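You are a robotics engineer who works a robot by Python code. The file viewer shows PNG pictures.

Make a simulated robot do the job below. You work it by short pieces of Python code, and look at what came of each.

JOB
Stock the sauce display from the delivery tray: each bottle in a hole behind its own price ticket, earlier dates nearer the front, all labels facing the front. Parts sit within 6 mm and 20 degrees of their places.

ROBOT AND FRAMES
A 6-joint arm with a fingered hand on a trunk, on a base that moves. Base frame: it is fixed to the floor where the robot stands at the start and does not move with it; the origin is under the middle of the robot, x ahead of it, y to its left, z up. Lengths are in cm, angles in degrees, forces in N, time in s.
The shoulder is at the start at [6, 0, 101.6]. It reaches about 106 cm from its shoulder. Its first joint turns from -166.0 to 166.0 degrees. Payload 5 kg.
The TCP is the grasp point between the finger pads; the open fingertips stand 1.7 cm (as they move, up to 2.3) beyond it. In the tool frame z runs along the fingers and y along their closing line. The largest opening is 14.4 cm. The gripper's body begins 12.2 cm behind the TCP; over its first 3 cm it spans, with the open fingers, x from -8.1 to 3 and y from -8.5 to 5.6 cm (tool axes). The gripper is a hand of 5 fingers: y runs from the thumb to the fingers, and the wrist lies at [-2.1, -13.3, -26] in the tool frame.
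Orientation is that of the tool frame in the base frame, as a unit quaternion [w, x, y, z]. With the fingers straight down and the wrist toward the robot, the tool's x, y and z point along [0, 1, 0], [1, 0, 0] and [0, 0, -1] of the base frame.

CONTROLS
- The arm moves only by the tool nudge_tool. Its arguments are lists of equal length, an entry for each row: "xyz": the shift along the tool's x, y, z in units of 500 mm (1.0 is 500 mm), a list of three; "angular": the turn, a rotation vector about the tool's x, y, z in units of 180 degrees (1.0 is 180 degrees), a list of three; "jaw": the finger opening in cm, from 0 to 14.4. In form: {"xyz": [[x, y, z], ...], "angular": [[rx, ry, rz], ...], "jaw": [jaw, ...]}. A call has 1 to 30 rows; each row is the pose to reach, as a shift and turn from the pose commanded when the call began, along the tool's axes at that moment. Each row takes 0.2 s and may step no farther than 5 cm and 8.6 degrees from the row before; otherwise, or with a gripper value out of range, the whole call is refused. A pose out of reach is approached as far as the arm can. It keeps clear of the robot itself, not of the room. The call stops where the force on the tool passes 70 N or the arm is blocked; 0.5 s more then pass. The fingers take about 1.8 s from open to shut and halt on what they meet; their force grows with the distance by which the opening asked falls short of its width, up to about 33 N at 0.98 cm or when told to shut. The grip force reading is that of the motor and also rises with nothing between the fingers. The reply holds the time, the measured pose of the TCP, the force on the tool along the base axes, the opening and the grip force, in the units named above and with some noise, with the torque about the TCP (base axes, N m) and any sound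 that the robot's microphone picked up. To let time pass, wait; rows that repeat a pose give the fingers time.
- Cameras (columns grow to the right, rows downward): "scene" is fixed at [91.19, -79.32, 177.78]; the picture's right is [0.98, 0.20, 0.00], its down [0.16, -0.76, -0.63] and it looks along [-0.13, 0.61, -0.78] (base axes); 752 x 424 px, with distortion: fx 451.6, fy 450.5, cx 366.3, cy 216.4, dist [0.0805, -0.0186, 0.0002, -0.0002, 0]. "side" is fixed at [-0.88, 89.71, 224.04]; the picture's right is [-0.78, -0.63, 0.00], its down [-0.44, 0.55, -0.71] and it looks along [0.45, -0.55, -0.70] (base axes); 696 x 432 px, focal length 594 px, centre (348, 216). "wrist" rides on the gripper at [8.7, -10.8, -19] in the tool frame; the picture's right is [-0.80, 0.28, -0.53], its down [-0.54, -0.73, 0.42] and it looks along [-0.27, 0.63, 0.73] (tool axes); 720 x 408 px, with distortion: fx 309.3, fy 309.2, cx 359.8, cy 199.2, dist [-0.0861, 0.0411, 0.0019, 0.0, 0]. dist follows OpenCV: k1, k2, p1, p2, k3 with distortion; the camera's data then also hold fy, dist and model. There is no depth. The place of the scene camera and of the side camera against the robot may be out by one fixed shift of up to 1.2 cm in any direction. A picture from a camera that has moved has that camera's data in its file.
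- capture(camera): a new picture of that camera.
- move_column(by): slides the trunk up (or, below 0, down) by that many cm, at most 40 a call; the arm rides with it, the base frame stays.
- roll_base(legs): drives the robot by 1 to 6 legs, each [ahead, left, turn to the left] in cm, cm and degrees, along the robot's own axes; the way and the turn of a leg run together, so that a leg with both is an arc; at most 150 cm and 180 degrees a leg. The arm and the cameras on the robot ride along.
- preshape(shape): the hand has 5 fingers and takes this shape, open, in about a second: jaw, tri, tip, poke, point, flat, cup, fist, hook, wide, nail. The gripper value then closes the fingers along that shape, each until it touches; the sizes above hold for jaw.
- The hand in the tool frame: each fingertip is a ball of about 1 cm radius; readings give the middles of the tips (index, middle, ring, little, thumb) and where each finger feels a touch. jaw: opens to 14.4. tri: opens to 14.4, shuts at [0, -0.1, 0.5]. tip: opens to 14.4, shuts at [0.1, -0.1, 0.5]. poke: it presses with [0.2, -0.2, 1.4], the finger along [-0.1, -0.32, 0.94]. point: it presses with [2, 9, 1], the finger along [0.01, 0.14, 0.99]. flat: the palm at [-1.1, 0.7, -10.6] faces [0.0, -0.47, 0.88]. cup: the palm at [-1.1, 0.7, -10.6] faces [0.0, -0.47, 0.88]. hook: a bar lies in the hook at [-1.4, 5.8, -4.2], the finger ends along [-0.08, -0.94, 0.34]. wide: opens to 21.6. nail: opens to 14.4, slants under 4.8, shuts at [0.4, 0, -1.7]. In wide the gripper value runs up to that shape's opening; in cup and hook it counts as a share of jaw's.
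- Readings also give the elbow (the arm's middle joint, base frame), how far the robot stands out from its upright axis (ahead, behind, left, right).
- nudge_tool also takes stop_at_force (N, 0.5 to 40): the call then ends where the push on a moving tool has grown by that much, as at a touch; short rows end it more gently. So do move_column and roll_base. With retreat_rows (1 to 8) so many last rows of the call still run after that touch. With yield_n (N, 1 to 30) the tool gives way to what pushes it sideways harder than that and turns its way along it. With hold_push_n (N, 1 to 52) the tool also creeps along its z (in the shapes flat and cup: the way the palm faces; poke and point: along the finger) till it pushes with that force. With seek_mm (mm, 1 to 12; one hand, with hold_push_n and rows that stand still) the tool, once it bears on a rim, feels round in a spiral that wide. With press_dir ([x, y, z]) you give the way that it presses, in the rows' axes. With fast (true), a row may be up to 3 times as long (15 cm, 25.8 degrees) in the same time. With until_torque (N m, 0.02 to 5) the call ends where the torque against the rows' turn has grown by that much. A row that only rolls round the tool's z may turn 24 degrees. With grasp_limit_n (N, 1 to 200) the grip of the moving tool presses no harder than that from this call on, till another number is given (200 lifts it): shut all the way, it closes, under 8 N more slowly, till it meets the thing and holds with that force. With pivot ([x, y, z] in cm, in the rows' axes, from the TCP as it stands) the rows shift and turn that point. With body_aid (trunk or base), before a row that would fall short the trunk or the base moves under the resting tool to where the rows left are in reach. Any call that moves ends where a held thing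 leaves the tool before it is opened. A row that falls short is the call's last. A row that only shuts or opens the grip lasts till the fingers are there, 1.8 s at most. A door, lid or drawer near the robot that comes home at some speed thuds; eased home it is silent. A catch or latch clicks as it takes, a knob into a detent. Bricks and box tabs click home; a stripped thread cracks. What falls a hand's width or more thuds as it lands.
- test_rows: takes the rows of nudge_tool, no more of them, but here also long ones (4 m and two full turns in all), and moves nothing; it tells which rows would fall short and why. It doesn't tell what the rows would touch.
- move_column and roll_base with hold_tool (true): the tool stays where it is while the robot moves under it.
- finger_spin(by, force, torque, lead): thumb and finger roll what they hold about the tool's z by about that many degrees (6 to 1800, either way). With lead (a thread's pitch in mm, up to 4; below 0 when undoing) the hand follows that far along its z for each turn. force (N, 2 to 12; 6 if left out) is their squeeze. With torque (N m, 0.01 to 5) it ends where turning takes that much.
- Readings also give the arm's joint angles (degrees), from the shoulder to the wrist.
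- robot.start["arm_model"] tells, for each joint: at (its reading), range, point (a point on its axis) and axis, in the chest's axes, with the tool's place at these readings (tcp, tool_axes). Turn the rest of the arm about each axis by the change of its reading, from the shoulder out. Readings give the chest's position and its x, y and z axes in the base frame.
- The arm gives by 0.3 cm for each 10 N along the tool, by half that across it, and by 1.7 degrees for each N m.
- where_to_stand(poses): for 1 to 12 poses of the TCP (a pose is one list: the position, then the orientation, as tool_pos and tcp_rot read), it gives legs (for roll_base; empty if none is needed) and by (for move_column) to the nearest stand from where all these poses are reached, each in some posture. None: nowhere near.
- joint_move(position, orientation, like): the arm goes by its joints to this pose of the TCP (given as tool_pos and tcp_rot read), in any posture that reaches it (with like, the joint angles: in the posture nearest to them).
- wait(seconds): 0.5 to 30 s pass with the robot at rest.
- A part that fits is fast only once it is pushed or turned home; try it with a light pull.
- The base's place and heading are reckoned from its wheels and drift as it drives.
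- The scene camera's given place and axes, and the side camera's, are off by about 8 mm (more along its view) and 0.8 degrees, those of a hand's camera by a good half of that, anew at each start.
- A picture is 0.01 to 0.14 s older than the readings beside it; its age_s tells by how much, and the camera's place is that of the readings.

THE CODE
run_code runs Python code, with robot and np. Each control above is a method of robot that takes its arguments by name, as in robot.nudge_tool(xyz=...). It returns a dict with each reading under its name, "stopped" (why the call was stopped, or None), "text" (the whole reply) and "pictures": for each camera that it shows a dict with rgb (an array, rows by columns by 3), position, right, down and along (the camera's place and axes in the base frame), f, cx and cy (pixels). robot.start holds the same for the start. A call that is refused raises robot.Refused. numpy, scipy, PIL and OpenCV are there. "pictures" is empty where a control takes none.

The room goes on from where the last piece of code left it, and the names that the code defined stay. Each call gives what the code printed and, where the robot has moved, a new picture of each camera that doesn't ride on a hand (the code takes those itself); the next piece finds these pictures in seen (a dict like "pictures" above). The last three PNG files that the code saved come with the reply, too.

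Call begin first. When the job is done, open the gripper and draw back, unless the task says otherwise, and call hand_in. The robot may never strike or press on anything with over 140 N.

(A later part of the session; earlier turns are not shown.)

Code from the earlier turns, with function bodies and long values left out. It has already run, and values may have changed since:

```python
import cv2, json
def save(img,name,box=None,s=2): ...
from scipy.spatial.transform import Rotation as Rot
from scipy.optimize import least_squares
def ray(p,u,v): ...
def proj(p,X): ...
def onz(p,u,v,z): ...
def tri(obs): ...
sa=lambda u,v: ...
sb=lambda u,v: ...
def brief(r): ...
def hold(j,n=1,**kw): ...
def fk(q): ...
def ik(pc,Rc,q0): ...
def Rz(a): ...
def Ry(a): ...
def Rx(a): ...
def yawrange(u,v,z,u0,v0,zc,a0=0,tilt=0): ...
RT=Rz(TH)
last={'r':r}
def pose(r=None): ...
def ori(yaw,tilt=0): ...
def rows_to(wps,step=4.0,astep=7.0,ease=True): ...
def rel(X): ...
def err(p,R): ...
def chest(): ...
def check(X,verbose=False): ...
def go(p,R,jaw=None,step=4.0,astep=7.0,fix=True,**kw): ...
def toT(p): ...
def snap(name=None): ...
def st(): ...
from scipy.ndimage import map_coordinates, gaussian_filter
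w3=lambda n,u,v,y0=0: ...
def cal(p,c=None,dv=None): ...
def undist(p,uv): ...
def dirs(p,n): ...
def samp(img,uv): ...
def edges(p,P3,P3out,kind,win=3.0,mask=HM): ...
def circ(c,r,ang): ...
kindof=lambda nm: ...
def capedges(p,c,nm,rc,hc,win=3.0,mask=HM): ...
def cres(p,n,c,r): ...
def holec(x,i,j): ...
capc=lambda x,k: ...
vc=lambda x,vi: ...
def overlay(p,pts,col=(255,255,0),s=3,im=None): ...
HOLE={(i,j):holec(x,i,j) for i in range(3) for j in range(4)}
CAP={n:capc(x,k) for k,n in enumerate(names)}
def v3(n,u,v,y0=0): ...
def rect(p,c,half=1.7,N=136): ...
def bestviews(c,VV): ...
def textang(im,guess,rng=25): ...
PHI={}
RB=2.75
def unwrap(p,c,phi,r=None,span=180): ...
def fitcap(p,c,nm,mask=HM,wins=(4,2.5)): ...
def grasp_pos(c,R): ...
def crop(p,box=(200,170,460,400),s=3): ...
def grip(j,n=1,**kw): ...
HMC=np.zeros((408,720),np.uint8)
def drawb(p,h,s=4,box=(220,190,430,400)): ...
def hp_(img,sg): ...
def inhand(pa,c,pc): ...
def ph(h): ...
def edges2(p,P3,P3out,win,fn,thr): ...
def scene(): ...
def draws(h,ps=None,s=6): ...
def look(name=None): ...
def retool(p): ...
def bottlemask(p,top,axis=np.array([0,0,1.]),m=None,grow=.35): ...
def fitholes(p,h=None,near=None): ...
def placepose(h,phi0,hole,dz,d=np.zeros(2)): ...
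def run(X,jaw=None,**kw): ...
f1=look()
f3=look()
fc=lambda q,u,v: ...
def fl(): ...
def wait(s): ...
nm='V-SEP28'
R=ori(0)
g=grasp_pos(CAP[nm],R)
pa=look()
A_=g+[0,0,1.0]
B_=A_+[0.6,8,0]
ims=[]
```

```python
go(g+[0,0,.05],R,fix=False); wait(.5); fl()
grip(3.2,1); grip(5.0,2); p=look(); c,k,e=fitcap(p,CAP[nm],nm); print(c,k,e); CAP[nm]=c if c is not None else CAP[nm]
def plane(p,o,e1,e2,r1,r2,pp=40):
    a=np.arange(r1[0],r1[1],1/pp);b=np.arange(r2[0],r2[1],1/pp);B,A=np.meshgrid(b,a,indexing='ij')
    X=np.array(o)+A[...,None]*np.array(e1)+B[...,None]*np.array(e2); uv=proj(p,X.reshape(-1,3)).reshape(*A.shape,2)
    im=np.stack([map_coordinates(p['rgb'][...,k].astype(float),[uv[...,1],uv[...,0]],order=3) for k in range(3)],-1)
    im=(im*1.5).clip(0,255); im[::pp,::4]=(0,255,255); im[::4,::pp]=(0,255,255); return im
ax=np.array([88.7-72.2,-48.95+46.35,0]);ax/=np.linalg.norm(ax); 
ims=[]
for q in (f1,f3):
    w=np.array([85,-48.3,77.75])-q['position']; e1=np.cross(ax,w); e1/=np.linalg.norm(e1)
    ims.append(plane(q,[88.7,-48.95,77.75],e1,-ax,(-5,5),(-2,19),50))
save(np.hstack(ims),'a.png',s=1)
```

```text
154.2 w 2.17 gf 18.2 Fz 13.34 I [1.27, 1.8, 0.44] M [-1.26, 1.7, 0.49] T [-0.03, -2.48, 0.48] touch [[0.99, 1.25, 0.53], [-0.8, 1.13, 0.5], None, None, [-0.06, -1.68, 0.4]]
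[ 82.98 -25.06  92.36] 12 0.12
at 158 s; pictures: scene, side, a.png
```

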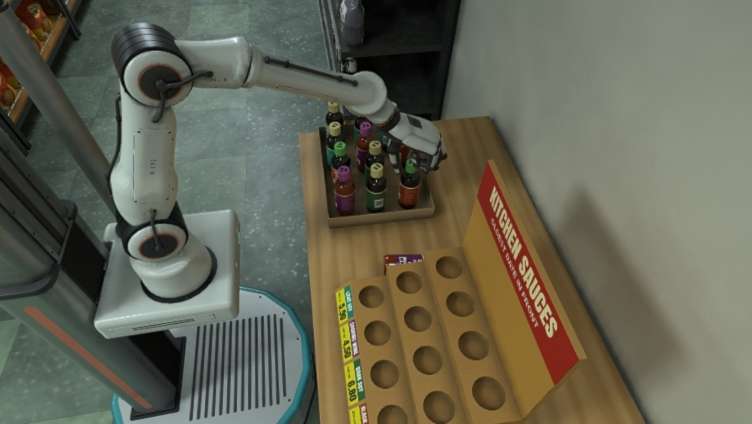

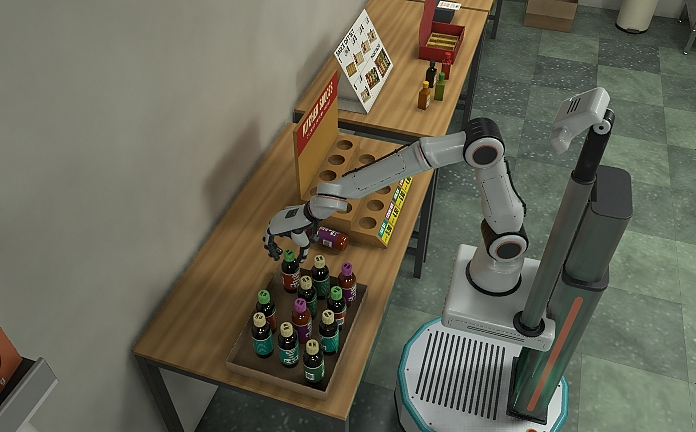

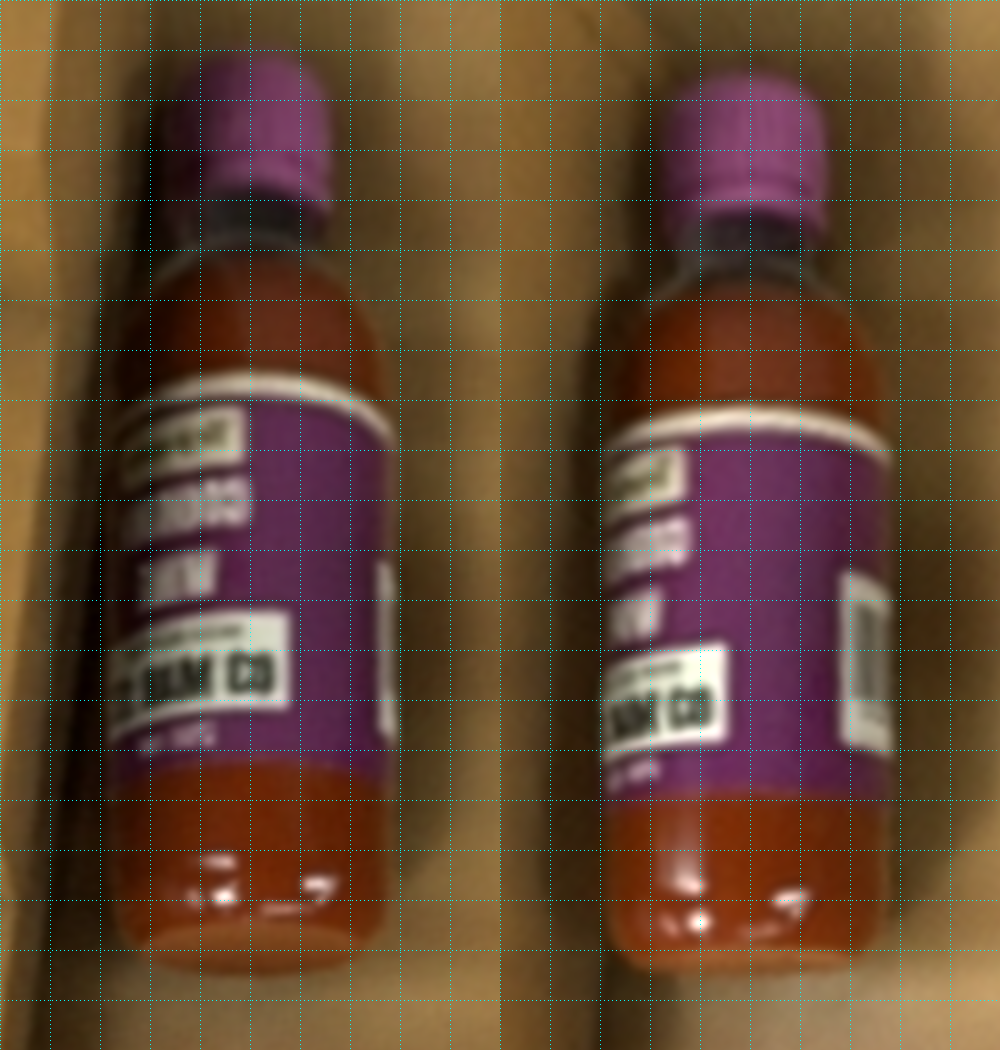

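```python
GOFF=np.array([0.05,-.2,.5]); GD=2.85
g=grasp_pos(CAP[nm],R); go(g,R,step=.7,stop_at_force=4); st(); pa=look()
grip(0,1,grasp_limit_n=18); grip(0,4); fl(); p=look(); ph(inhand(pa,CAP[nm],p)); ims=[crop(pa,(270,210,410,350)),crop(p,(270,210,410,350))]
A_=g+[0,0,1.0]; B_=A_+[0.6,8,0]
go(A_,R,fix=False); fl()
for i,(t_,sp) in enumerate([(B_,2),(A_,2),(B_,3),(A_,3)]):
    go(t_,R,step=sp,fix=False); fl(); p=look(); h=inhand(pa,CAP[nm],p); ph(h)
    if i%2: ims.append(crop(p,(270,210,410,350)))
    if abs(h['x'][3:5]).max()>4: break
save(np.hstack(ims),'a.png',s=1)
ps=scene(); c=proj(ps,g)[0].astype(int); save(ps['rgb'],'b.png',(c[0]-45,c[1]-45,c[0]+45,c[1]+55),8)
```

```text
t 160.1 pos [ 83.18 -25.07  89.98] z [-0.01  0.01 -1.  ] yaw 0.3 F [-0.6, -0.3, -0.1] w 4.79 gf 0.1 q [-18.1, 14.8, 0.0, 107.4, -32.5, 28.3, 30.6] None
162.3 w 2.91 gf 4.9 Fz 2.41 I [1.19, 2.0, 0.5] M [-1.36, 2.41, 0.66] T [0.05, -3.13, 0.41] touch [[0.91, 1.4, 1.08], [-0.64, 2.06, 1.72], None, None, [0.05, -2.26, 1.02]]
  top [ 0.14 -0.33 -2.13] bot [ 0.06 -0.26 14.37] x [-0.06 -0.01 -0.14  0.01  0.13  0.01] res 0.51 (2277, 198)
163.0 w 2.77 gf 7.9 Fz -2.4 I [1.19, 1.93, 0.52] M [-1.3, 1.97, 0.48] T [0.08, -2.73, 0.41] touch [[0.84, 1.11, 0.49], [-0.79, 1.3, 0.84], None, None, [0.14, -1.92, 0.4]]
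164.9 w 2.13 gf 17.7 Fz -2.6 I [1.31, 1.73, 0.56] M [-1.17, 1.7, 0.55] T [0.01, -2.64, 0.44] touch [[0.96, 1.07, 0.54], [-0.73, 1.33, 0.87], None, None, [0.04, -1.78, 0.56]]
  top [ 0.16 -0.11 -1.52] bot [ 0.57 -0.81 14.96] x [ 0.02  0.1  -0.75  1.71  2.78  1.36] res 0.86 (2277, 198)
166.8 w 2.12 gf 17.6 Fz -2.8 I [1.31, 1.73, 0.56] M [-1.17, 1.7, 0.55] T [0.01, -2.64, 0.44] touch [[0.9, 1.09, 0.54], [-0.73, 1.29, 0.9], None, None, [0.17, -1.81, 0.4]]
  top [ 0.19 -0.1  -1.49] bot [ 0.52 -0.8  15.  ] x [ 0.03  0.11 -0.78  1.46  2.82  0.92] res 0.73 (2277, 198)
168.4 w 2.19 gf 17.9 Fz 2.4 I [1.33, 1.68, 0.59] M [-1.17, 1.7, 0.55] T [0.01, -2.64, 0.44] touch [[1.03, 1.09, 0.45], [-0.69, 1.34, 1.17], None, None, [0.09, -1.84, 0.51]]
  top [ 0.33 -0.09 -1.46] bot [-0.04 -0.88 15.02] x [ 0.02  0.13 -0.81 -1.    3.12  0.59] res 0.77 (2277, 198)
170.0 w 2.13 gf 17.8 Fz 0.7 I [1.28, 1.72, 0.4] M [-1.17, 1.7, 0.55] T [0.01, -2.64, 0.44] touch [[0.96, 1.06, 0.62], [-0.81, 1.2, 0.42], None, None, [0.15, -1.79, 0.43]]
  top [-1.46 -0.41 -1.  ] bot [-0.59  0.61 15.45] x [ 0.02 -1.44 -1.27  3.48 -2.93 -6.76] res 3.72 (2277, 198)
at 170 s; pictures: scene, side, a.png, b.png
```

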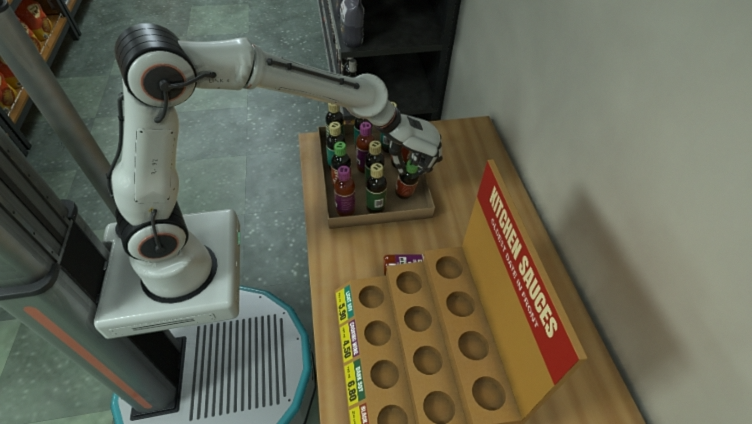

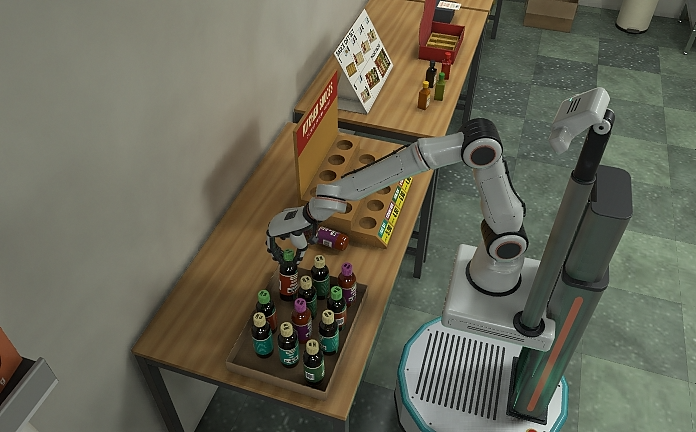

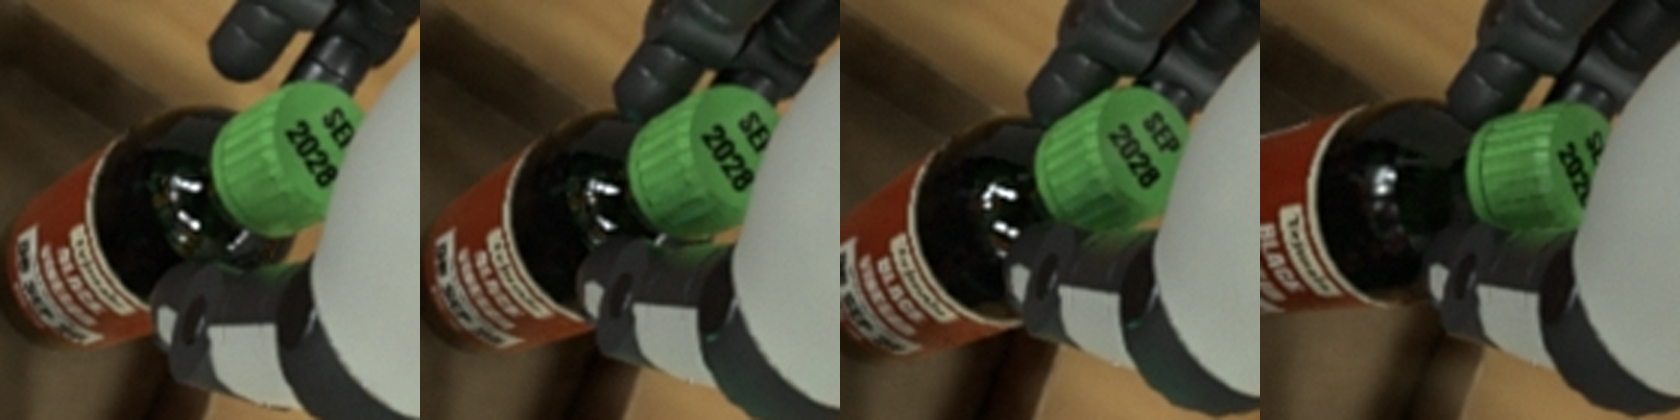

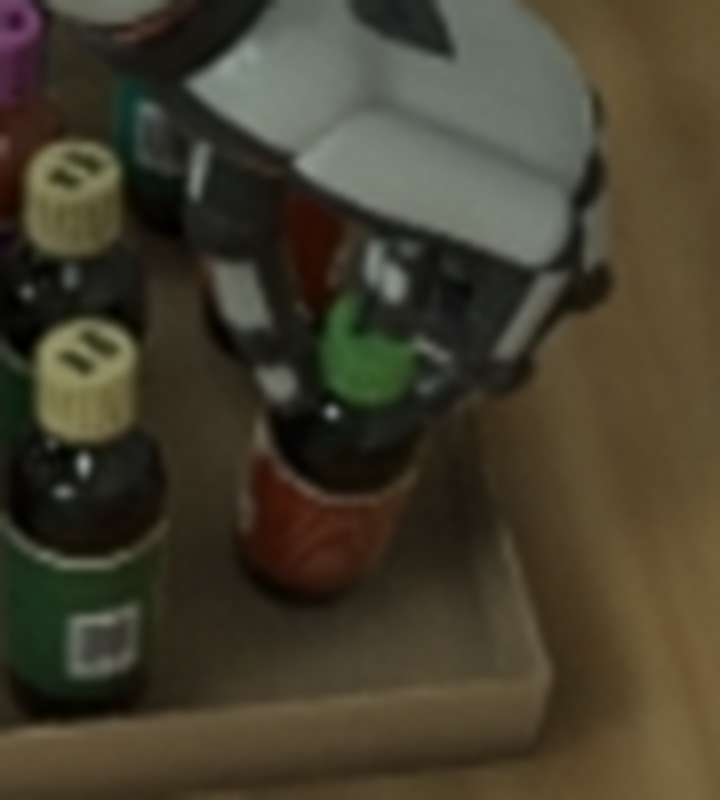

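```python
LB=17.1
def inhand(pa,c,pc,x0=None,prior=(.15,.15,.03,4,4,8)):
    a0=np.arctan2(*(pa['position'][:2]-c[:2])[::-1])
    th,zz=np.meshgrid(a0+np.radians(np.linspace(-58,58,40)),np.linspace(6.0,14.6,60))
    L=np.c_[RB*np.cos(th).ravel(),RB*np.sin(th).ravel(),-zz.ravel()]
    gx,gy=np.meshgrid(np.linspace(-1.3,1.3,26),np.linspace(-1.3,1.3,26)); m=np.hypot(gx,gy)<1.25
    Tp=np.c_[gx[m],gy[m],0*gx[m]]
    M=np.vstack([L,Tp]); iscap=np.arange(len(M))>=len(L)
    Rrel=pc['tR']@pa['tR'].T; piv=np.array([0,0,-GD])
    def pts(x,M):
        X=(M-piv)@Rot.from_rotvec(np.radians(x[3:])).as_matrix().T+piv+x[:3]+c
        return (X-pa['tp'])@Rrel.T+pc['tp']
    x0=np.zeros(6) if x0 is None else np.array(x0,float)
    ua=proj(pa,M+c); uc=proj(pc,pts(x0,M))
    ok=np.ones(len(M),bool)
    for u in (ua,uc):
        ai=np.clip(u.round().astype(int),0,[719,407]); ok&=HMC[ai[:,1],ai[:,0]]==0
    M=M[ok];ua=ua[ok];iscap=iscap[ok]; x=x0.copy()
    for sg in (1.8,1.0,.6):
        A=hp_(pa['rgb'],sg);B=hp_(pc['rgb'],sg); Ia=samp(A,ua)
        def f(x):
            Ib=samp(B,proj(pc,pts(x,M))); out=[]
            for k in (iscap,~iscap):
                if k.sum()<10: continue
                out.append((Ib[k]*(Ia[k].std()/Ib[k].std())-Ia[k]).ravel()/.04)
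            return np.r_[np.concatenate(out),3*(x-x0)/prior]
        s=least_squares(f,x,loss='soft_l1',x_scale=[.1,.1,.1,1,1,1],jac=lambda x:np.stack([(f(x+d)-f(x-d))/(2*d.sum()) for d in np.diag([.02,.02,.02,.1,.1,.2])],1),max_nfev=25); x=s.x
    top,bot=pts(x,np.array([[0,0,0],[0,0,-LB]]))
    tl=lambda X:pc['tR'].T@(X-pc['tp'])
    Rb=pc['tR'].T@Rrel@Rot.from_rotvec(np.radians(x[3:])).as_matrix()
    return dict(top=tl(top),bot=tl(bot),Rb=Rb,x=x,res=round(float(np.mean(abs(s.fun))),2),n=(int((~iscap).sum()),int(iscap.sum())))
p=look(); hs=[inhand(pa,CAP[nm],p,[0,.1,-.8,a,3,0],(.3,.3,.3,8,8,8)) for a in (14,18,22,26)]
for h in hs: ph(h)
h=min(hs,key=lambda h:h['res']); print('top',p['tp']+p['tR']@h['top'],'foot',p['tp']+p['tR']@h['bot'])
save(np.hstack([drawb(p,h),draws(h)]),'a.png',s=1)
```

```text
top [-0.36 -0.39 -1.79] bot [ 4.2  -0.64 14.69] x [-0.18  0.26 -0.38 15.73  1.17  0.83] res 1.46 (2277, 181)
  top [-0.35 -0.39 -1.8 ] bot [ 4.19 -0.64 14.69] x [-0.18  0.27 -0.37 15.68  1.19  0.85] res 1.46 (2277, 149)
  top [-0.34 -0.38 -1.81] bot [ 4.19 -0.65 14.68] x [-0.17  0.28 -0.36 15.61  1.22  0.83] res 1.46 (2277, 115)
  top [-0.25 -0.41 -1.95] bot [ 4.17 -0.69 14.56] x [-0.2   0.35 -0.22 15.25  1.28  0.88] res 1.45 (2277, 74)
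top [ 83.   -25.25  92.92] foot [ 82.74 -20.72  76.43]
at 170 s; pictures: a.png
```

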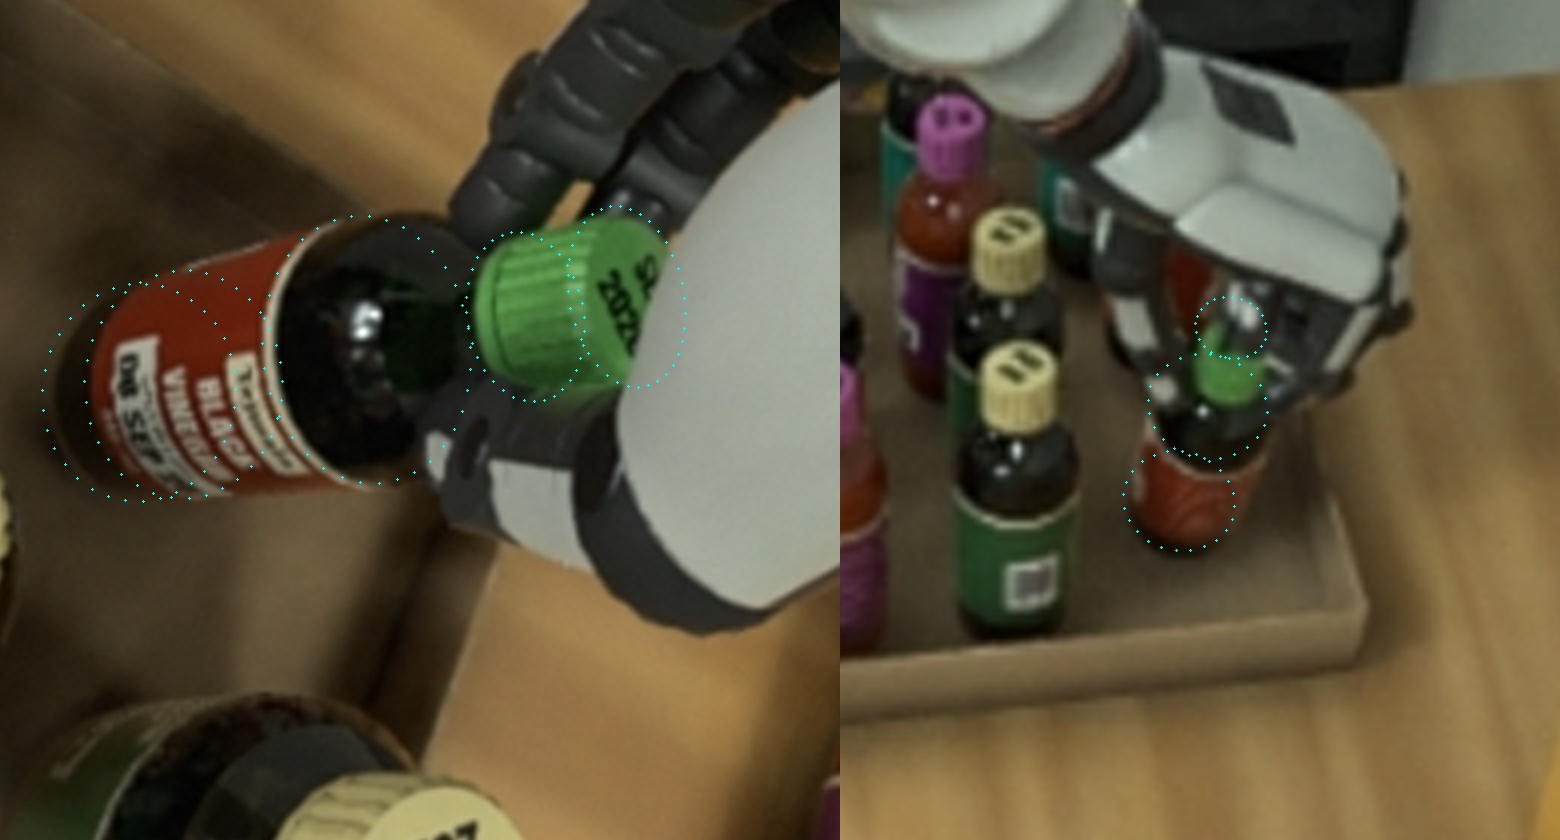

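```python
ZF=92.36-LB
def uprightpose(h,foot,turn=0):
    tp,tR=pose(); Rb=tR@h['Rb']; a=np.cross(Rb[:,2],[0,0,1.]); ang=np.arcsin(np.linalg.norm(a))
    Rc=Rot.from_rotvec(a/max(np.linalg.norm(a),1e-9)*ang).as_matrix(); Rn=Rz(turn)@Rc@tR
    return np.array(foot)-Rn@h['bot'],Rn
h=hs[1]
tp,tR=pose(); go(tp+[0,0,1],tR,fix=False); p=look(); h=inhand(pa,CAP[nm],p,h['x'],(.2,.2,.2,8,8,8)); ph(h); fl()
pp,Rp=uprightpose(h,[82.8,-20.5,ZF+1.5]); go(pp,Rp,step=.7,astep=2.5,fix=False); st(); fl()
p=look(); h=inhand(pa,CAP[nm],p,h['x'],(.2,.2,.2,8,8,8)); ph(h)
print('top',p['tp']+p['tR']@h['top'],'foot',p['tp']+p['tR']@h['bot'])
save(np.hstack([drawb(p,h),draws(h)]),'a.png',s=1)
```

```text
top [-0.06 -0.27 -1.64] bot [ 2.31 -0.61 15.29] x [-0.07  0.2  -0.6   8.23  1.54  0.39] res 1.03 (2277, 158)
170.6 w 2.11 gf 18.1 Fz -3.2 I [1.28, 1.72, 0.4] M [-1.28, 1.71, 0.49] T [0.14, -2.58, 0.38] touch [[0.98, 1.12, 0.6], [-0.81, 1.15, 0.41], None, None, [0.04, -1.77, 0.36]]
t 172.9 pos [ 83.04 -20.48  92.2 ] z [ 0.02 -0.14 -0.99] yaw 0.3 F [0.0, -0.4, -3.1] w 2.1 gf 17.9 q [-27.2, 17.2, 0.0, 101.2, -50.5, 41.6, 40.8] None
172.9 w 2.1 gf 17.9 Fz -3.1 I [1.35, 1.8, 0.48] M [-1.28, 1.71, 0.49] T [0.14, -2.58, 0.38] touch [[1.02, 1.13, 0.56], [-0.85, 1.14, 0.44], None, None, [0.07, -1.8, 0.48]]
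  top [-0.1  -0.28 -1.69] bot [ 2.74 -0.72 15.17] x [-0.1   0.23 -0.54  9.84  1.88  0.03] res 1.13 (2277, 198)
top [ 82.61 -20.36  93.89] foot [ 82.4 -19.9  76.8]
at 173 s; pictures: scene, side, a.png
```

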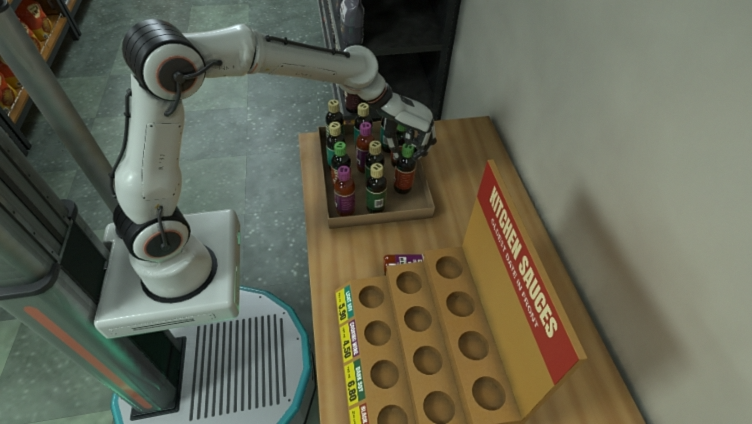

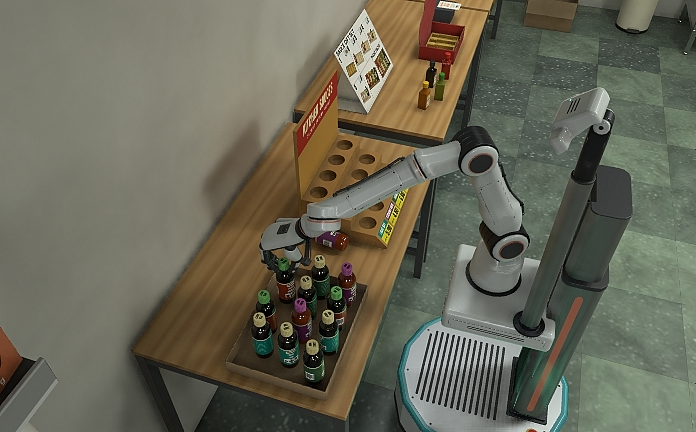

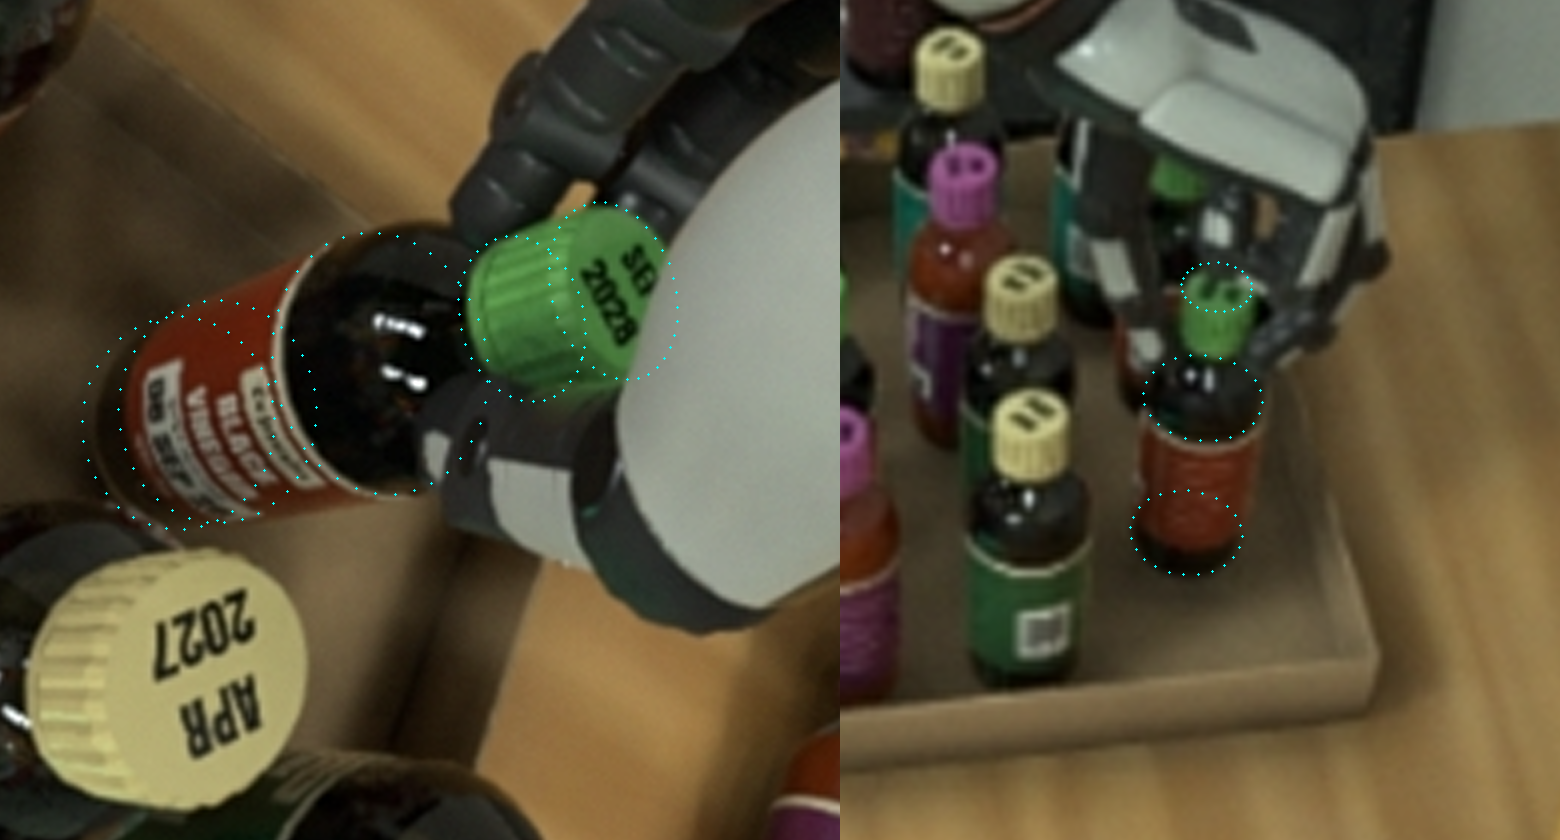

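```python
def setdown(maxdown=3.0,F=2.5,step=.25):
    tp,tR=pose(); r=go(tp-[0,0,maxdown],tR,step=step,fix=False,stop_at_force=F) if False else run(rows_to([(tp-[0,0,maxdown],tR)],step,5,ease=False)[:30],stop_at_force=F)
    wait(.5); return r
def release():
    grip(3.4,1); grip(5.0,2)
pp,Rp=uprightpose(h,[83,-20.5,ZF+.8]); go(pp,Rp,step=.7,astep=2.5,fix=False)
r=setdown(1.5); st(); fl(); release(); tp,tR=pose(); go(tp+[0,0,5],tR,step=1.5)
go([83,-23.5,99],ori(0)); p=look(); c,k,e=fitcap(p,[83,-20.5,92.36],nm,wins=(6,4,2.5)); print(c,k,e); CAP[nm]=c
PHI[nm]=textang(rect(p,c)[0],PHI[nm]); print(PHI[nm])
save(crop(p),'a.png',s=1)
```

```text
STOPPED stopped in row 4: the force on the tool changed by as much as was asked; the commanded pose now lies on the row's line, as far along as the tool got
t 176.0 pos [ 83.31 -20.75  90.85] z [ 0.03 -0.17 -0.99] yaw 0.4 F [-0.7, -0.9, -1.7] w 2.2 gf 18.2 q [-27.8, 18.4, 0.0, 101.9, -55.0, 41.1, 44.9] None
176.0 w 2.2 gf 18.2 Fz -2.0 I [1.35, 1.8, 0.48] M [-1.28, 1.83, 0.46] T [0.04, -2.59, 0.43] touch [[0.97, 1.13, 0.55], [-0.81, 1.22, 0.36], None, None, [0.07, -1.9, 0.4]]
[ 83.   -20.74  92.36] 30 0.16
-26.5
at 183 s; pictures: scene, side, a.png
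```

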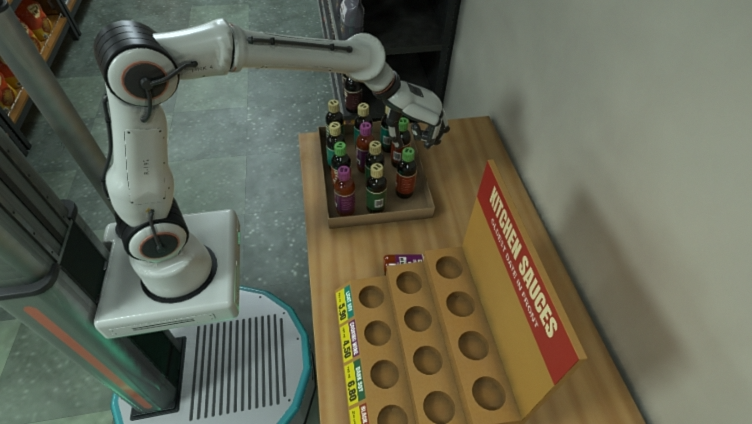

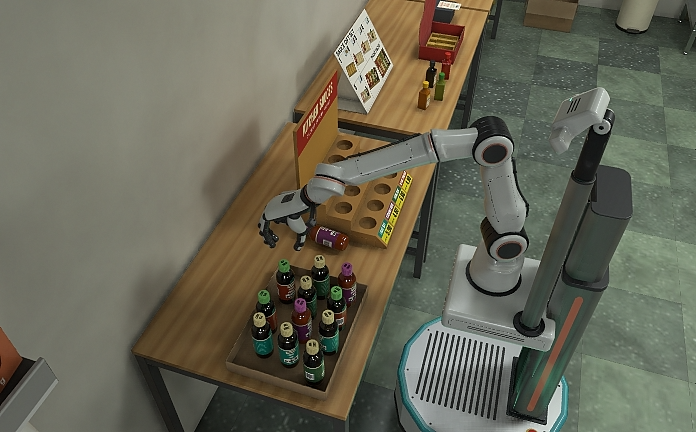

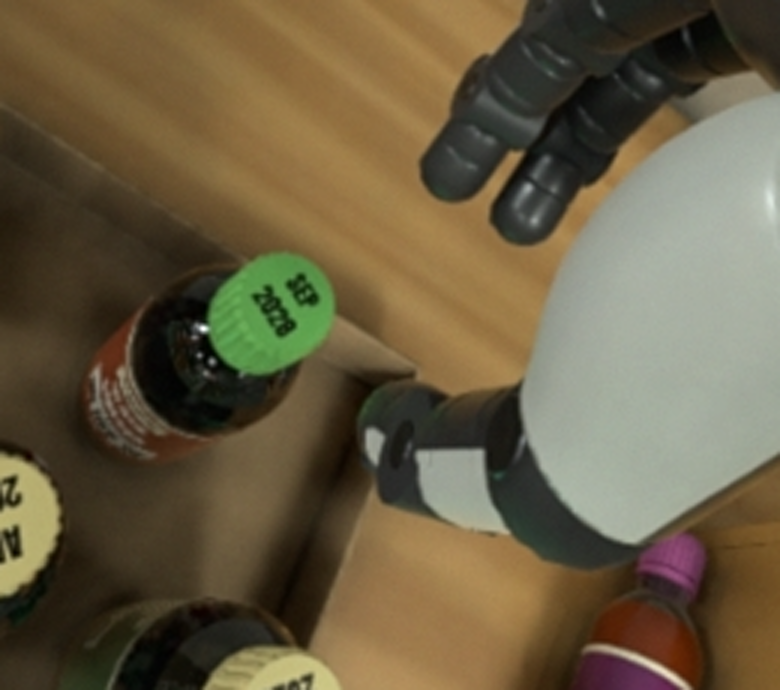

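```python
GOFF=np.array([0.1,-.22,.5]); GD=1.8; FG=18
def close():
    grip(0,1,grasp_limit_n=FG)
    for i in range(5):
        grip(0,2)
        if last['r']['gripper_force']>FG-1.5: break
def pick(nm,R,zsafe=100,refit=True):
    g=grasp_pos(CAP[nm],R)
    go([g[0],g[1],zsafe],R,fix=False)
    if refit:
        p=look(); c,k,e=fitcap(p,CAP[nm],nm)
        if c is not None and k>=14 and np.linalg.norm(c-CAP[nm])<.6: print(' refit',c-CAP[nm],k,e); g=grasp_pos(c,R); CAP[nm]=c
    go(g+[0,0,3.2],R,step=2)
    r=go(g,R,step=1.0,stop_at_force=4,fix=False)
    if r['stopped']: raise RuntimeError('touched on the way down')
    if err(g,R)[0]>.15: run([(g,R)])
    pa=look(); c,k,e=fitcap(pa,CAP[nm],nm,HMC,(3,2))
    if c is None or np.linalg.norm(c-CAP[nm])>.4: c=CAP[nm]
    H.update(nm=nm,pa=pa,c=c,x=np.zeros(6))
    close(); fl()
H={}
def held(show=True):
    p=look(); h=inhand(H['pa'],H['c'],p,H['x'],(.15,.15,.06,4,4,8)); H['x']=h['x']; H['h']=h; H['p']=p
    if show: ph(h)
    return h
R=ori(0); pick(nm,R,99); held()
tp,_=pose(); z0=tp[2]
go([tp[0],tp[1],z0+1],R,fix=False); held()
go([tp[0],tp[1],z0+5.5],R,step=1.5,fix=False); held()
go([83,-37,z0+5.5],R,step=1.8,fix=False); held()
go([83,-37,z0+1.3],R,step=1.5,fix=False); held(); fl()
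for u_,sp in [(96,2),(64,2),(96,3),(64,3),(96,3),(64,3)]:
    go([u_,-37,z0+1.3],R,step=sp,fix=False); fl(); h=held()
    if abs(h['x'][3:5]).max()>4 or h['x'][2]<-.4: break
save(np.hstack([drawb(H['p'],h),draws(h)]),'a.png',s=1)
```

```text
refit [-0.2  -0.08  0.  ] 28 0.12
191.2 w 2.29 gf 12.6 Fz 0.93 I [1.23, 2.05, 0.53] M [-1.31, 1.93, 0.54] T [0.04, -2.44, 0.4] touch [[0.98, 1.37, 0.66], [-0.69, 1.39, 0.66], None, None, [0.08, -1.47, 0.35]]
  top [ 0.21 -0.1  -1.3 ] bot [ 0.13 -0.18 15.8 ] x [ 0.03  0.02 -0.04 -0.07  0.14  0.62] res 0.49 (2330, 344)
  top [ 0.27 -0.09 -1.28] bot [ 0.09 -0.37 15.82] x [ 0.03  0.07 -0.06 -0.36  0.83  0.97] res 0.58 (2329, 342)
  top [ 0.24 -0.08 -1.27] bot [ 0.18 -0.3  15.83] x [ 0.04  0.05 -0.07  0.02  0.6   0.91] res 0.74 (2330, 338)
  top [ 0.25 -0.1  -1.3 ] bot [ 0.18 -0.38 15.8 ] x [ 0.01  0.06 -0.04  0.01  0.8   0.5 ] res 0.9 (2330, 339)
  top [ 0.26 -0.1  -1.31] bot [ 0.15 -0.4  15.79] x [ 0.01  0.07 -0.03 -0.16  0.86  0.53] res 0.87 (2330, 340)
198.3 w 2.19 gf 17.6 Fz -3.4 I [1.21, 2.01, 0.6] M [-1.3, 1.95, 0.5] T [0.04, -2.44, 0.4] touch [[0.83, 1.32, 0.64], [-0.75, 1.2, 0.56], None, None, [0.18, -1.68, 0.41]]
200.6 w 2.18 gf 17.9 Fz -1.7 I [1.21, 2.01, 0.6] M [-1.3, 1.95, 0.5] T [0.04, -2.44, 0.4] touch [[0.95, 1.42, 0.67], [-0.76, 1.21, 0.55], None, None, [0.08, -1.62, 0.39]]
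  top [ 0.24 -0.1  -1.3 ] bot [ 0.22 -0.38 15.8 ] x [ 0.02  0.06 -0.04  0.12  0.81  0.58] res 0.85 (2330, 339)
205.7 w 2.18 gf 18.0 Fz -1.4 I [1.25, 1.97, 0.63] M [-1.3, 1.95, 0.5] T [0.04, -2.44, 0.4] touch [[0.97, 1.43, 0.57], [-0.78, 1.29, 0.59], None, None, [0.02, -1.58, 0.48]]
  top [ 0.19 -0.1  -1.26] bot [ 0.27 -0.35 15.84] x [ 0.01  0.02 -0.08  0.49  0.7   0.36] res 0.77 (2330, 340)
209.4 w 2.28 gf 17.8 Fz -3.2 I [1.2, 2.0, 0.51] M [-1.3, 1.95, 0.5] T [0.04, -2.44, 0.4] touch [[1.0, 1.46, 0.52], [-0.84, 1.31, 0.52], None, None, [0.12, -1.67, 0.37]]
  top [ 0.21 -0.1  -1.35] bot [ 0.37 -0.48 15.75] x [0.   0.05 0.   0.77 1.12 0.91] res 0.9 (2330, 345)
212.7 w 2.28 gf 17.8 Fz -3.1 I [1.2, 2.0, 0.51] M [-1.3, 1.95, 0.5] T [0.04, -2.44, 0.4] touch [[0.96, 1.41, 0.51], [-0.81, 1.27, 0.63], None, None, [0.19, -1.55, 0.43]]
  top [ 0.21 -0.09 -1.34] bot [ 0.37 -0.49 15.76] x [ 0.01  0.05 -0.    0.76  1.2   0.71] res 0.81 (2330, 342)
215.9 w 2.28 gf 18.2 Fz -2.7 I [1.2, 2.0, 0.51] M [-1.3, 1.95, 0.5] T [0.04, -2.44, 0.4] touch [[0.86, 1.35, 0.45], [-0.81, 1.39, 0.48], None, None, [0.13, -1.64, 0.45]]
  top [ 0.22 -0.1  -1.36] bot [ 0.37 -0.49 15.73] x [-0.    0.06  0.02  0.71  1.17  0.6 ] res 0.9 (2330, 342)
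219.7 w 2.14 gf 18.2 Fz -3.4 I [1.2, 2.0, 0.51] M [-1.35, 1.74, 0.51] T [0.05, -2.43, 0.44] touch [[0.9, 1.39, 0.47], [-0.82, 1.29, 0.57], None, None, [0.13, -1.63, 0.4]]
  top [ 0.2  -0.15 -1.29] bot [ 0.51 -0.34 15.81] x [-0.03  0.06 -0.06  1.24  0.53 -1.  ] res 0.85 (2330, 340)
at 220 s; pictures: scene, side, a.png
```

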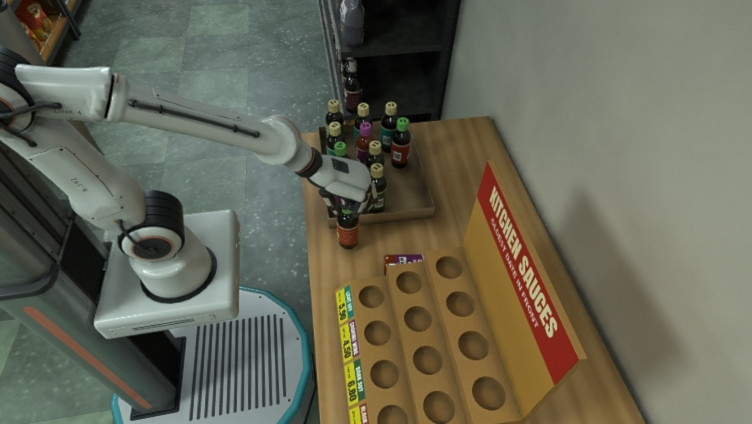

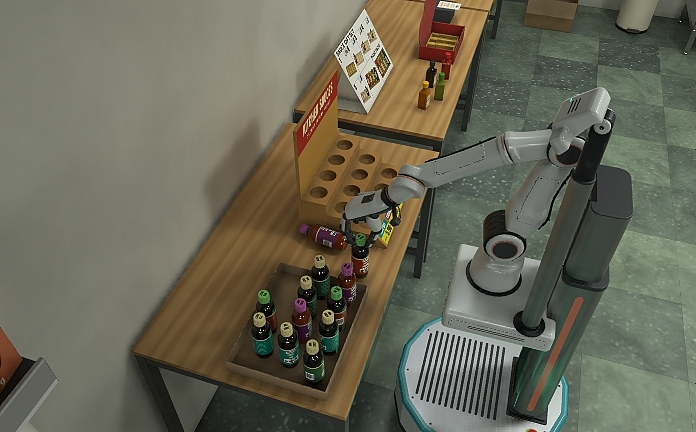

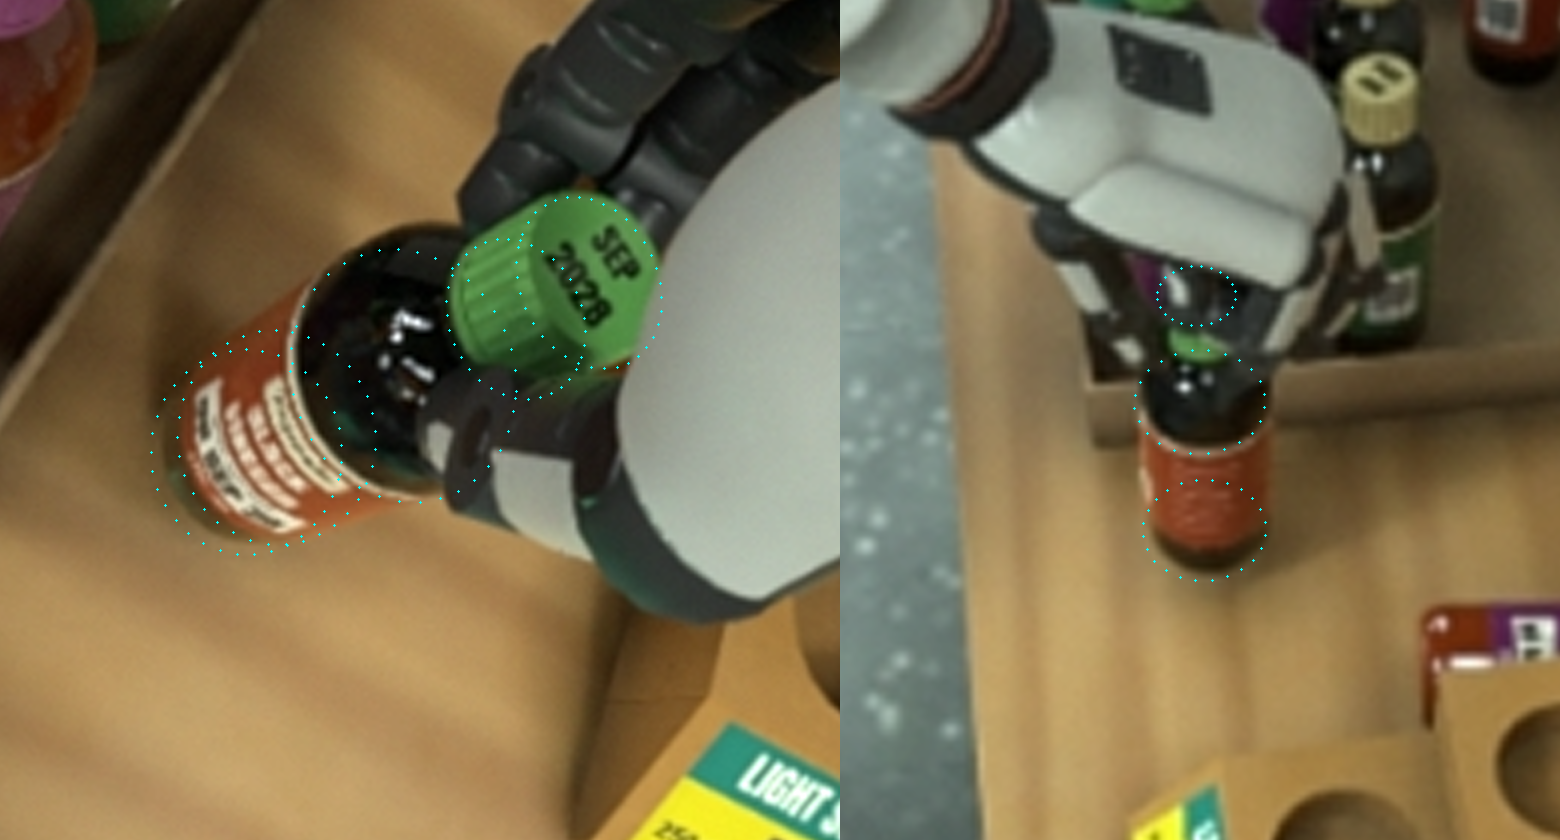

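```python
def bphi(h=None):
    """present label turn of the held bottle"""
    h=h or H['h']; tp,tR=pose(); Rb=tR@h['Rb']; return PHI[H['nm']]+np.degrees(np.arctan2(Rb[1,0]-Rb[0,1],Rb[0,0]+Rb[1,1]))
def footpose(foot,phi,h=None):
    h=h or H['h']; R=Rz(phi-PHI[H['nm']])@h['Rb'].T; return np.array(foot,float)-R@h['bot'],R
def carry(foot,phi=None,step=2.0,astep=5.0,fix=False):
    cur=bphi()
    if phi is None: phi=cur
    tp,tR=pose(); f0=tp+tR@H['h']['bot']; n=int(np.ceil(abs(phi-cur)/90))or 1
    # one eased line for foot and turn together
    N=max(1,int(np.ceil(max(np.linalg.norm(np.array(foot)-f0)/step,abs(phi-cur)/astep))))
    w=np.array([.25,.5,.75]+[1]*max(0,N-1)+[.75,.5,.25]) if N>=2 else np.ones(2); ss=np.cumsum(w)/w.sum()
    X=[footpose(f0+(np.array(foot)-f0)*s,cur+(phi-cur)*s) for s in ss]
    if not check(X): check(X,True); raise RuntimeError('path not ok')
    run(X)
    e=err(*X[-1])
    if e[0]>1.5 or e[1]>4: raise RuntimeError('fell short %s'%(e,))
    if fix and (e[0]>.1 or e[1]>.4): run([X[-1]])
    if last['r']['grip_width']<1.2: raise RuntimeError('lost')
def foot():
    tp,tR=pose(); return tp+tR@H['h']['bot']
def putdown(xy,zf):
    nm=H['nm']; carry([*xy,zf+.7],step=1.2,fix=True); setdown(1.5); print(' down: foot',foot(),'F',last['r']['mean force'])
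    phi=bphi(); top=foot()+[0,0,LB]; top[2]=zf+LB
    release(); tp,tR=pose(); go(tp+[0,0,5],tR,step=1.5,fix=False)
    p=look(); c,k,e=fitcap(p,top,nm,wins=(6,4,2.5)); a=textang(rect(p,c)[0],phi,20); print(' stands at',c,k,e,'phi',a,'expected',round(phi,1)); CAP[nm]=c; PHI[nm]=a; return p
carry([80,-37,76.5]); carry([83.5,-37,81]); carry([83.5,-22,81]); held(); carry([83.5,-22,ZF+1.5])
carry([83.5,-22,ZF+1.5],bphi()+86); held(); st()
p=putdown([83.5,-22],ZF); save(crop(p),'a.png',s=1)
```

```text
top [ 0.14 -0.13 -1.26] bot [ 0.58 -0.35 15.83] x [-0.01  0.01 -0.08  1.68  0.59  0.91] res 0.83 (2330, 345)
  top [ 0.16 -0.14 -1.23] bot [ 0.55 -0.35 15.86] x [-0.02  0.02 -0.11  1.52  0.57  0.28] res 0.88 (2330, 344)
t 235.6 pos [ 83.87 -22.08  92.82] z [ 0.03  0.01 -1.  ] yaw 85.8 F [0.2, -0.3, -3.4] w 2.13 gf 17.9 q [-6.8, 31.8, 0.0, 78.8, 18.5, 78.1, -117.7] None
STOPPED stopped in row 5: the force on the tool changed by as much as was asked; the commanded pose now lies on the row's line, as far along as the tool got
 down: foot [ 83.57 -21.89  75.28] F [0.27, 0.15, -2.79]
 stands at [ 83.54 -21.69  92.36] 16 0.14 phi 55.87890030496621 expected 59.4
at 243 s; pictures: scene, side, a.png
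```

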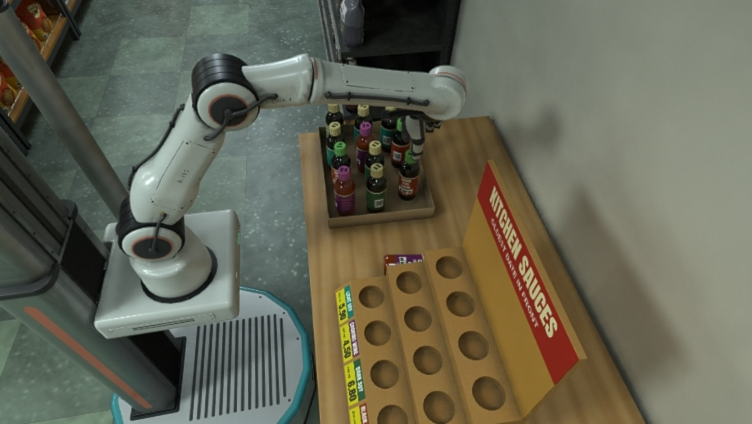

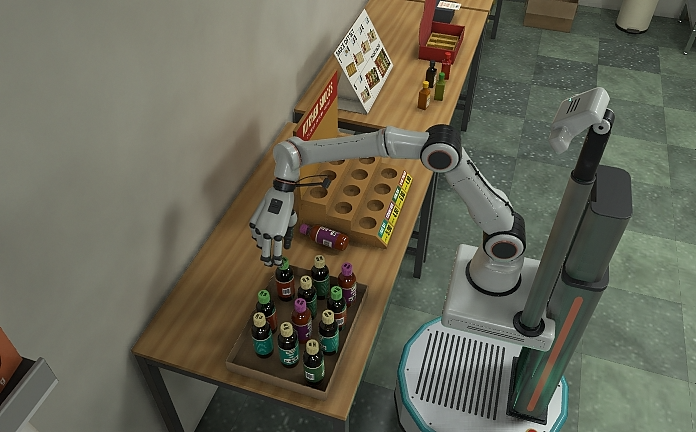

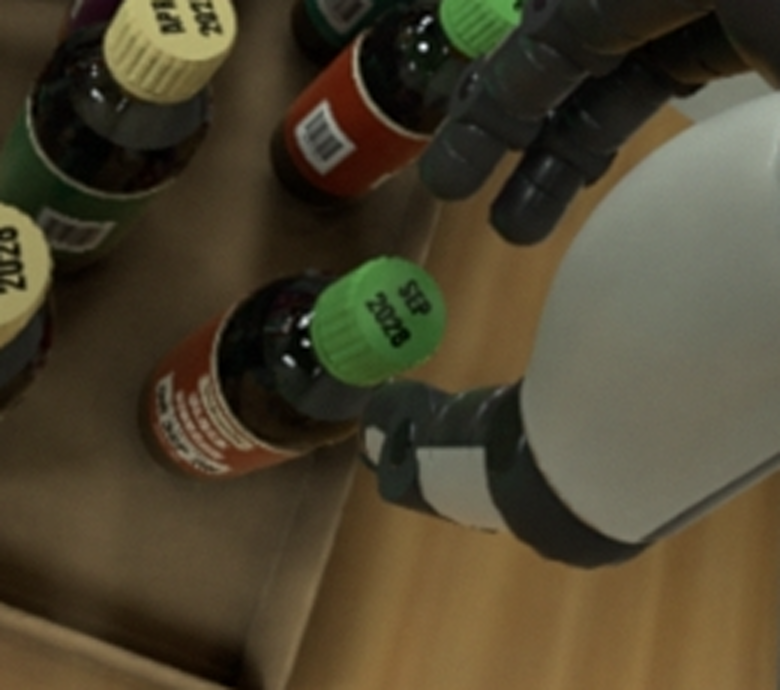

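```python
go([78,-24,102],ori(40)); go([72,-38,104],ori(-20,10))
for y,t in [(-91.5,10),(-91.5,20),(-75,10),(-60,10)]:
    go([72,-40,104],ori(y,t)); r=last['r']; tp,_=pose(); ctr=RT.T@np.r_[r['robot x, y, heading'][:2],0]
    print(y,t,'ahead of TCP',round(r['stands out'][0]+ctr[0]-tp[0],1),r['joint angles'])
    if (y,t)==(-91.5,10):
        ps=scene(); c=proj(ps,tp)[0].astype(int); im=ps['rgb'].copy(); im=cv2.resize(im,None,fx=5,fy=5,interpolation=cv2.INTER_CUBIC)
        for z in range(0,31,1): overlay(ps,proj(ps,[tp+[4.6,0,z],tp+[4.6,10.8,z]]),(255,0,0),5,im)
        save(im[max(0,(c[1]-160))*5:(c[1]+30)*5,(c[0]-100)*5:(c[0]+70)*5],'a.png',s=1)
for k in [(2,3),(2,0)]:
    X=rows_to([([80,-42,106],ori(-91.5,10)),(HOLE[k]+[0,0,17],ori(-91.5,10)),(HOLE[k]+[0,0,12],ori(-91.5,10)),(HOLE[k]+[0,0,20],ori(-91.5,10))]); print(check(X,True))
```

```text
-91.5 10 ahead of TCP 7.1 [-20.9, 2.4, 0.0, 103.4, -68.6, 100.1, 92.4]
-91.5 20 ahead of TCP 3.4 [-23.0, -3.1, 0.0, 111.6, -69.5, 91.0, 106.6]
-75 10 ahead of TCP 4.0 [-19.9, -4.1, 0.0, 110.8, -65.1, 85.5, 85.8]
-60 10 ahead of TCP 5.7 [-16.6, -9.3, 0.0, 115.4, -58.7, 72.1, 75.1]
ik err 0.0 jump 5 min [-17.  -8.   0.  62. -70.  68.  52.] max [ 27.  28.   0. 115. -53. 101.  85.]
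True
ik err 0.0 jump 5 min [-17.  -8.   0.  78. -70.  73.  72.] max [ -0.  18.   0. 115. -59. 101.  85.]
True
at 259 s; pictures: scene, side, a.png
```

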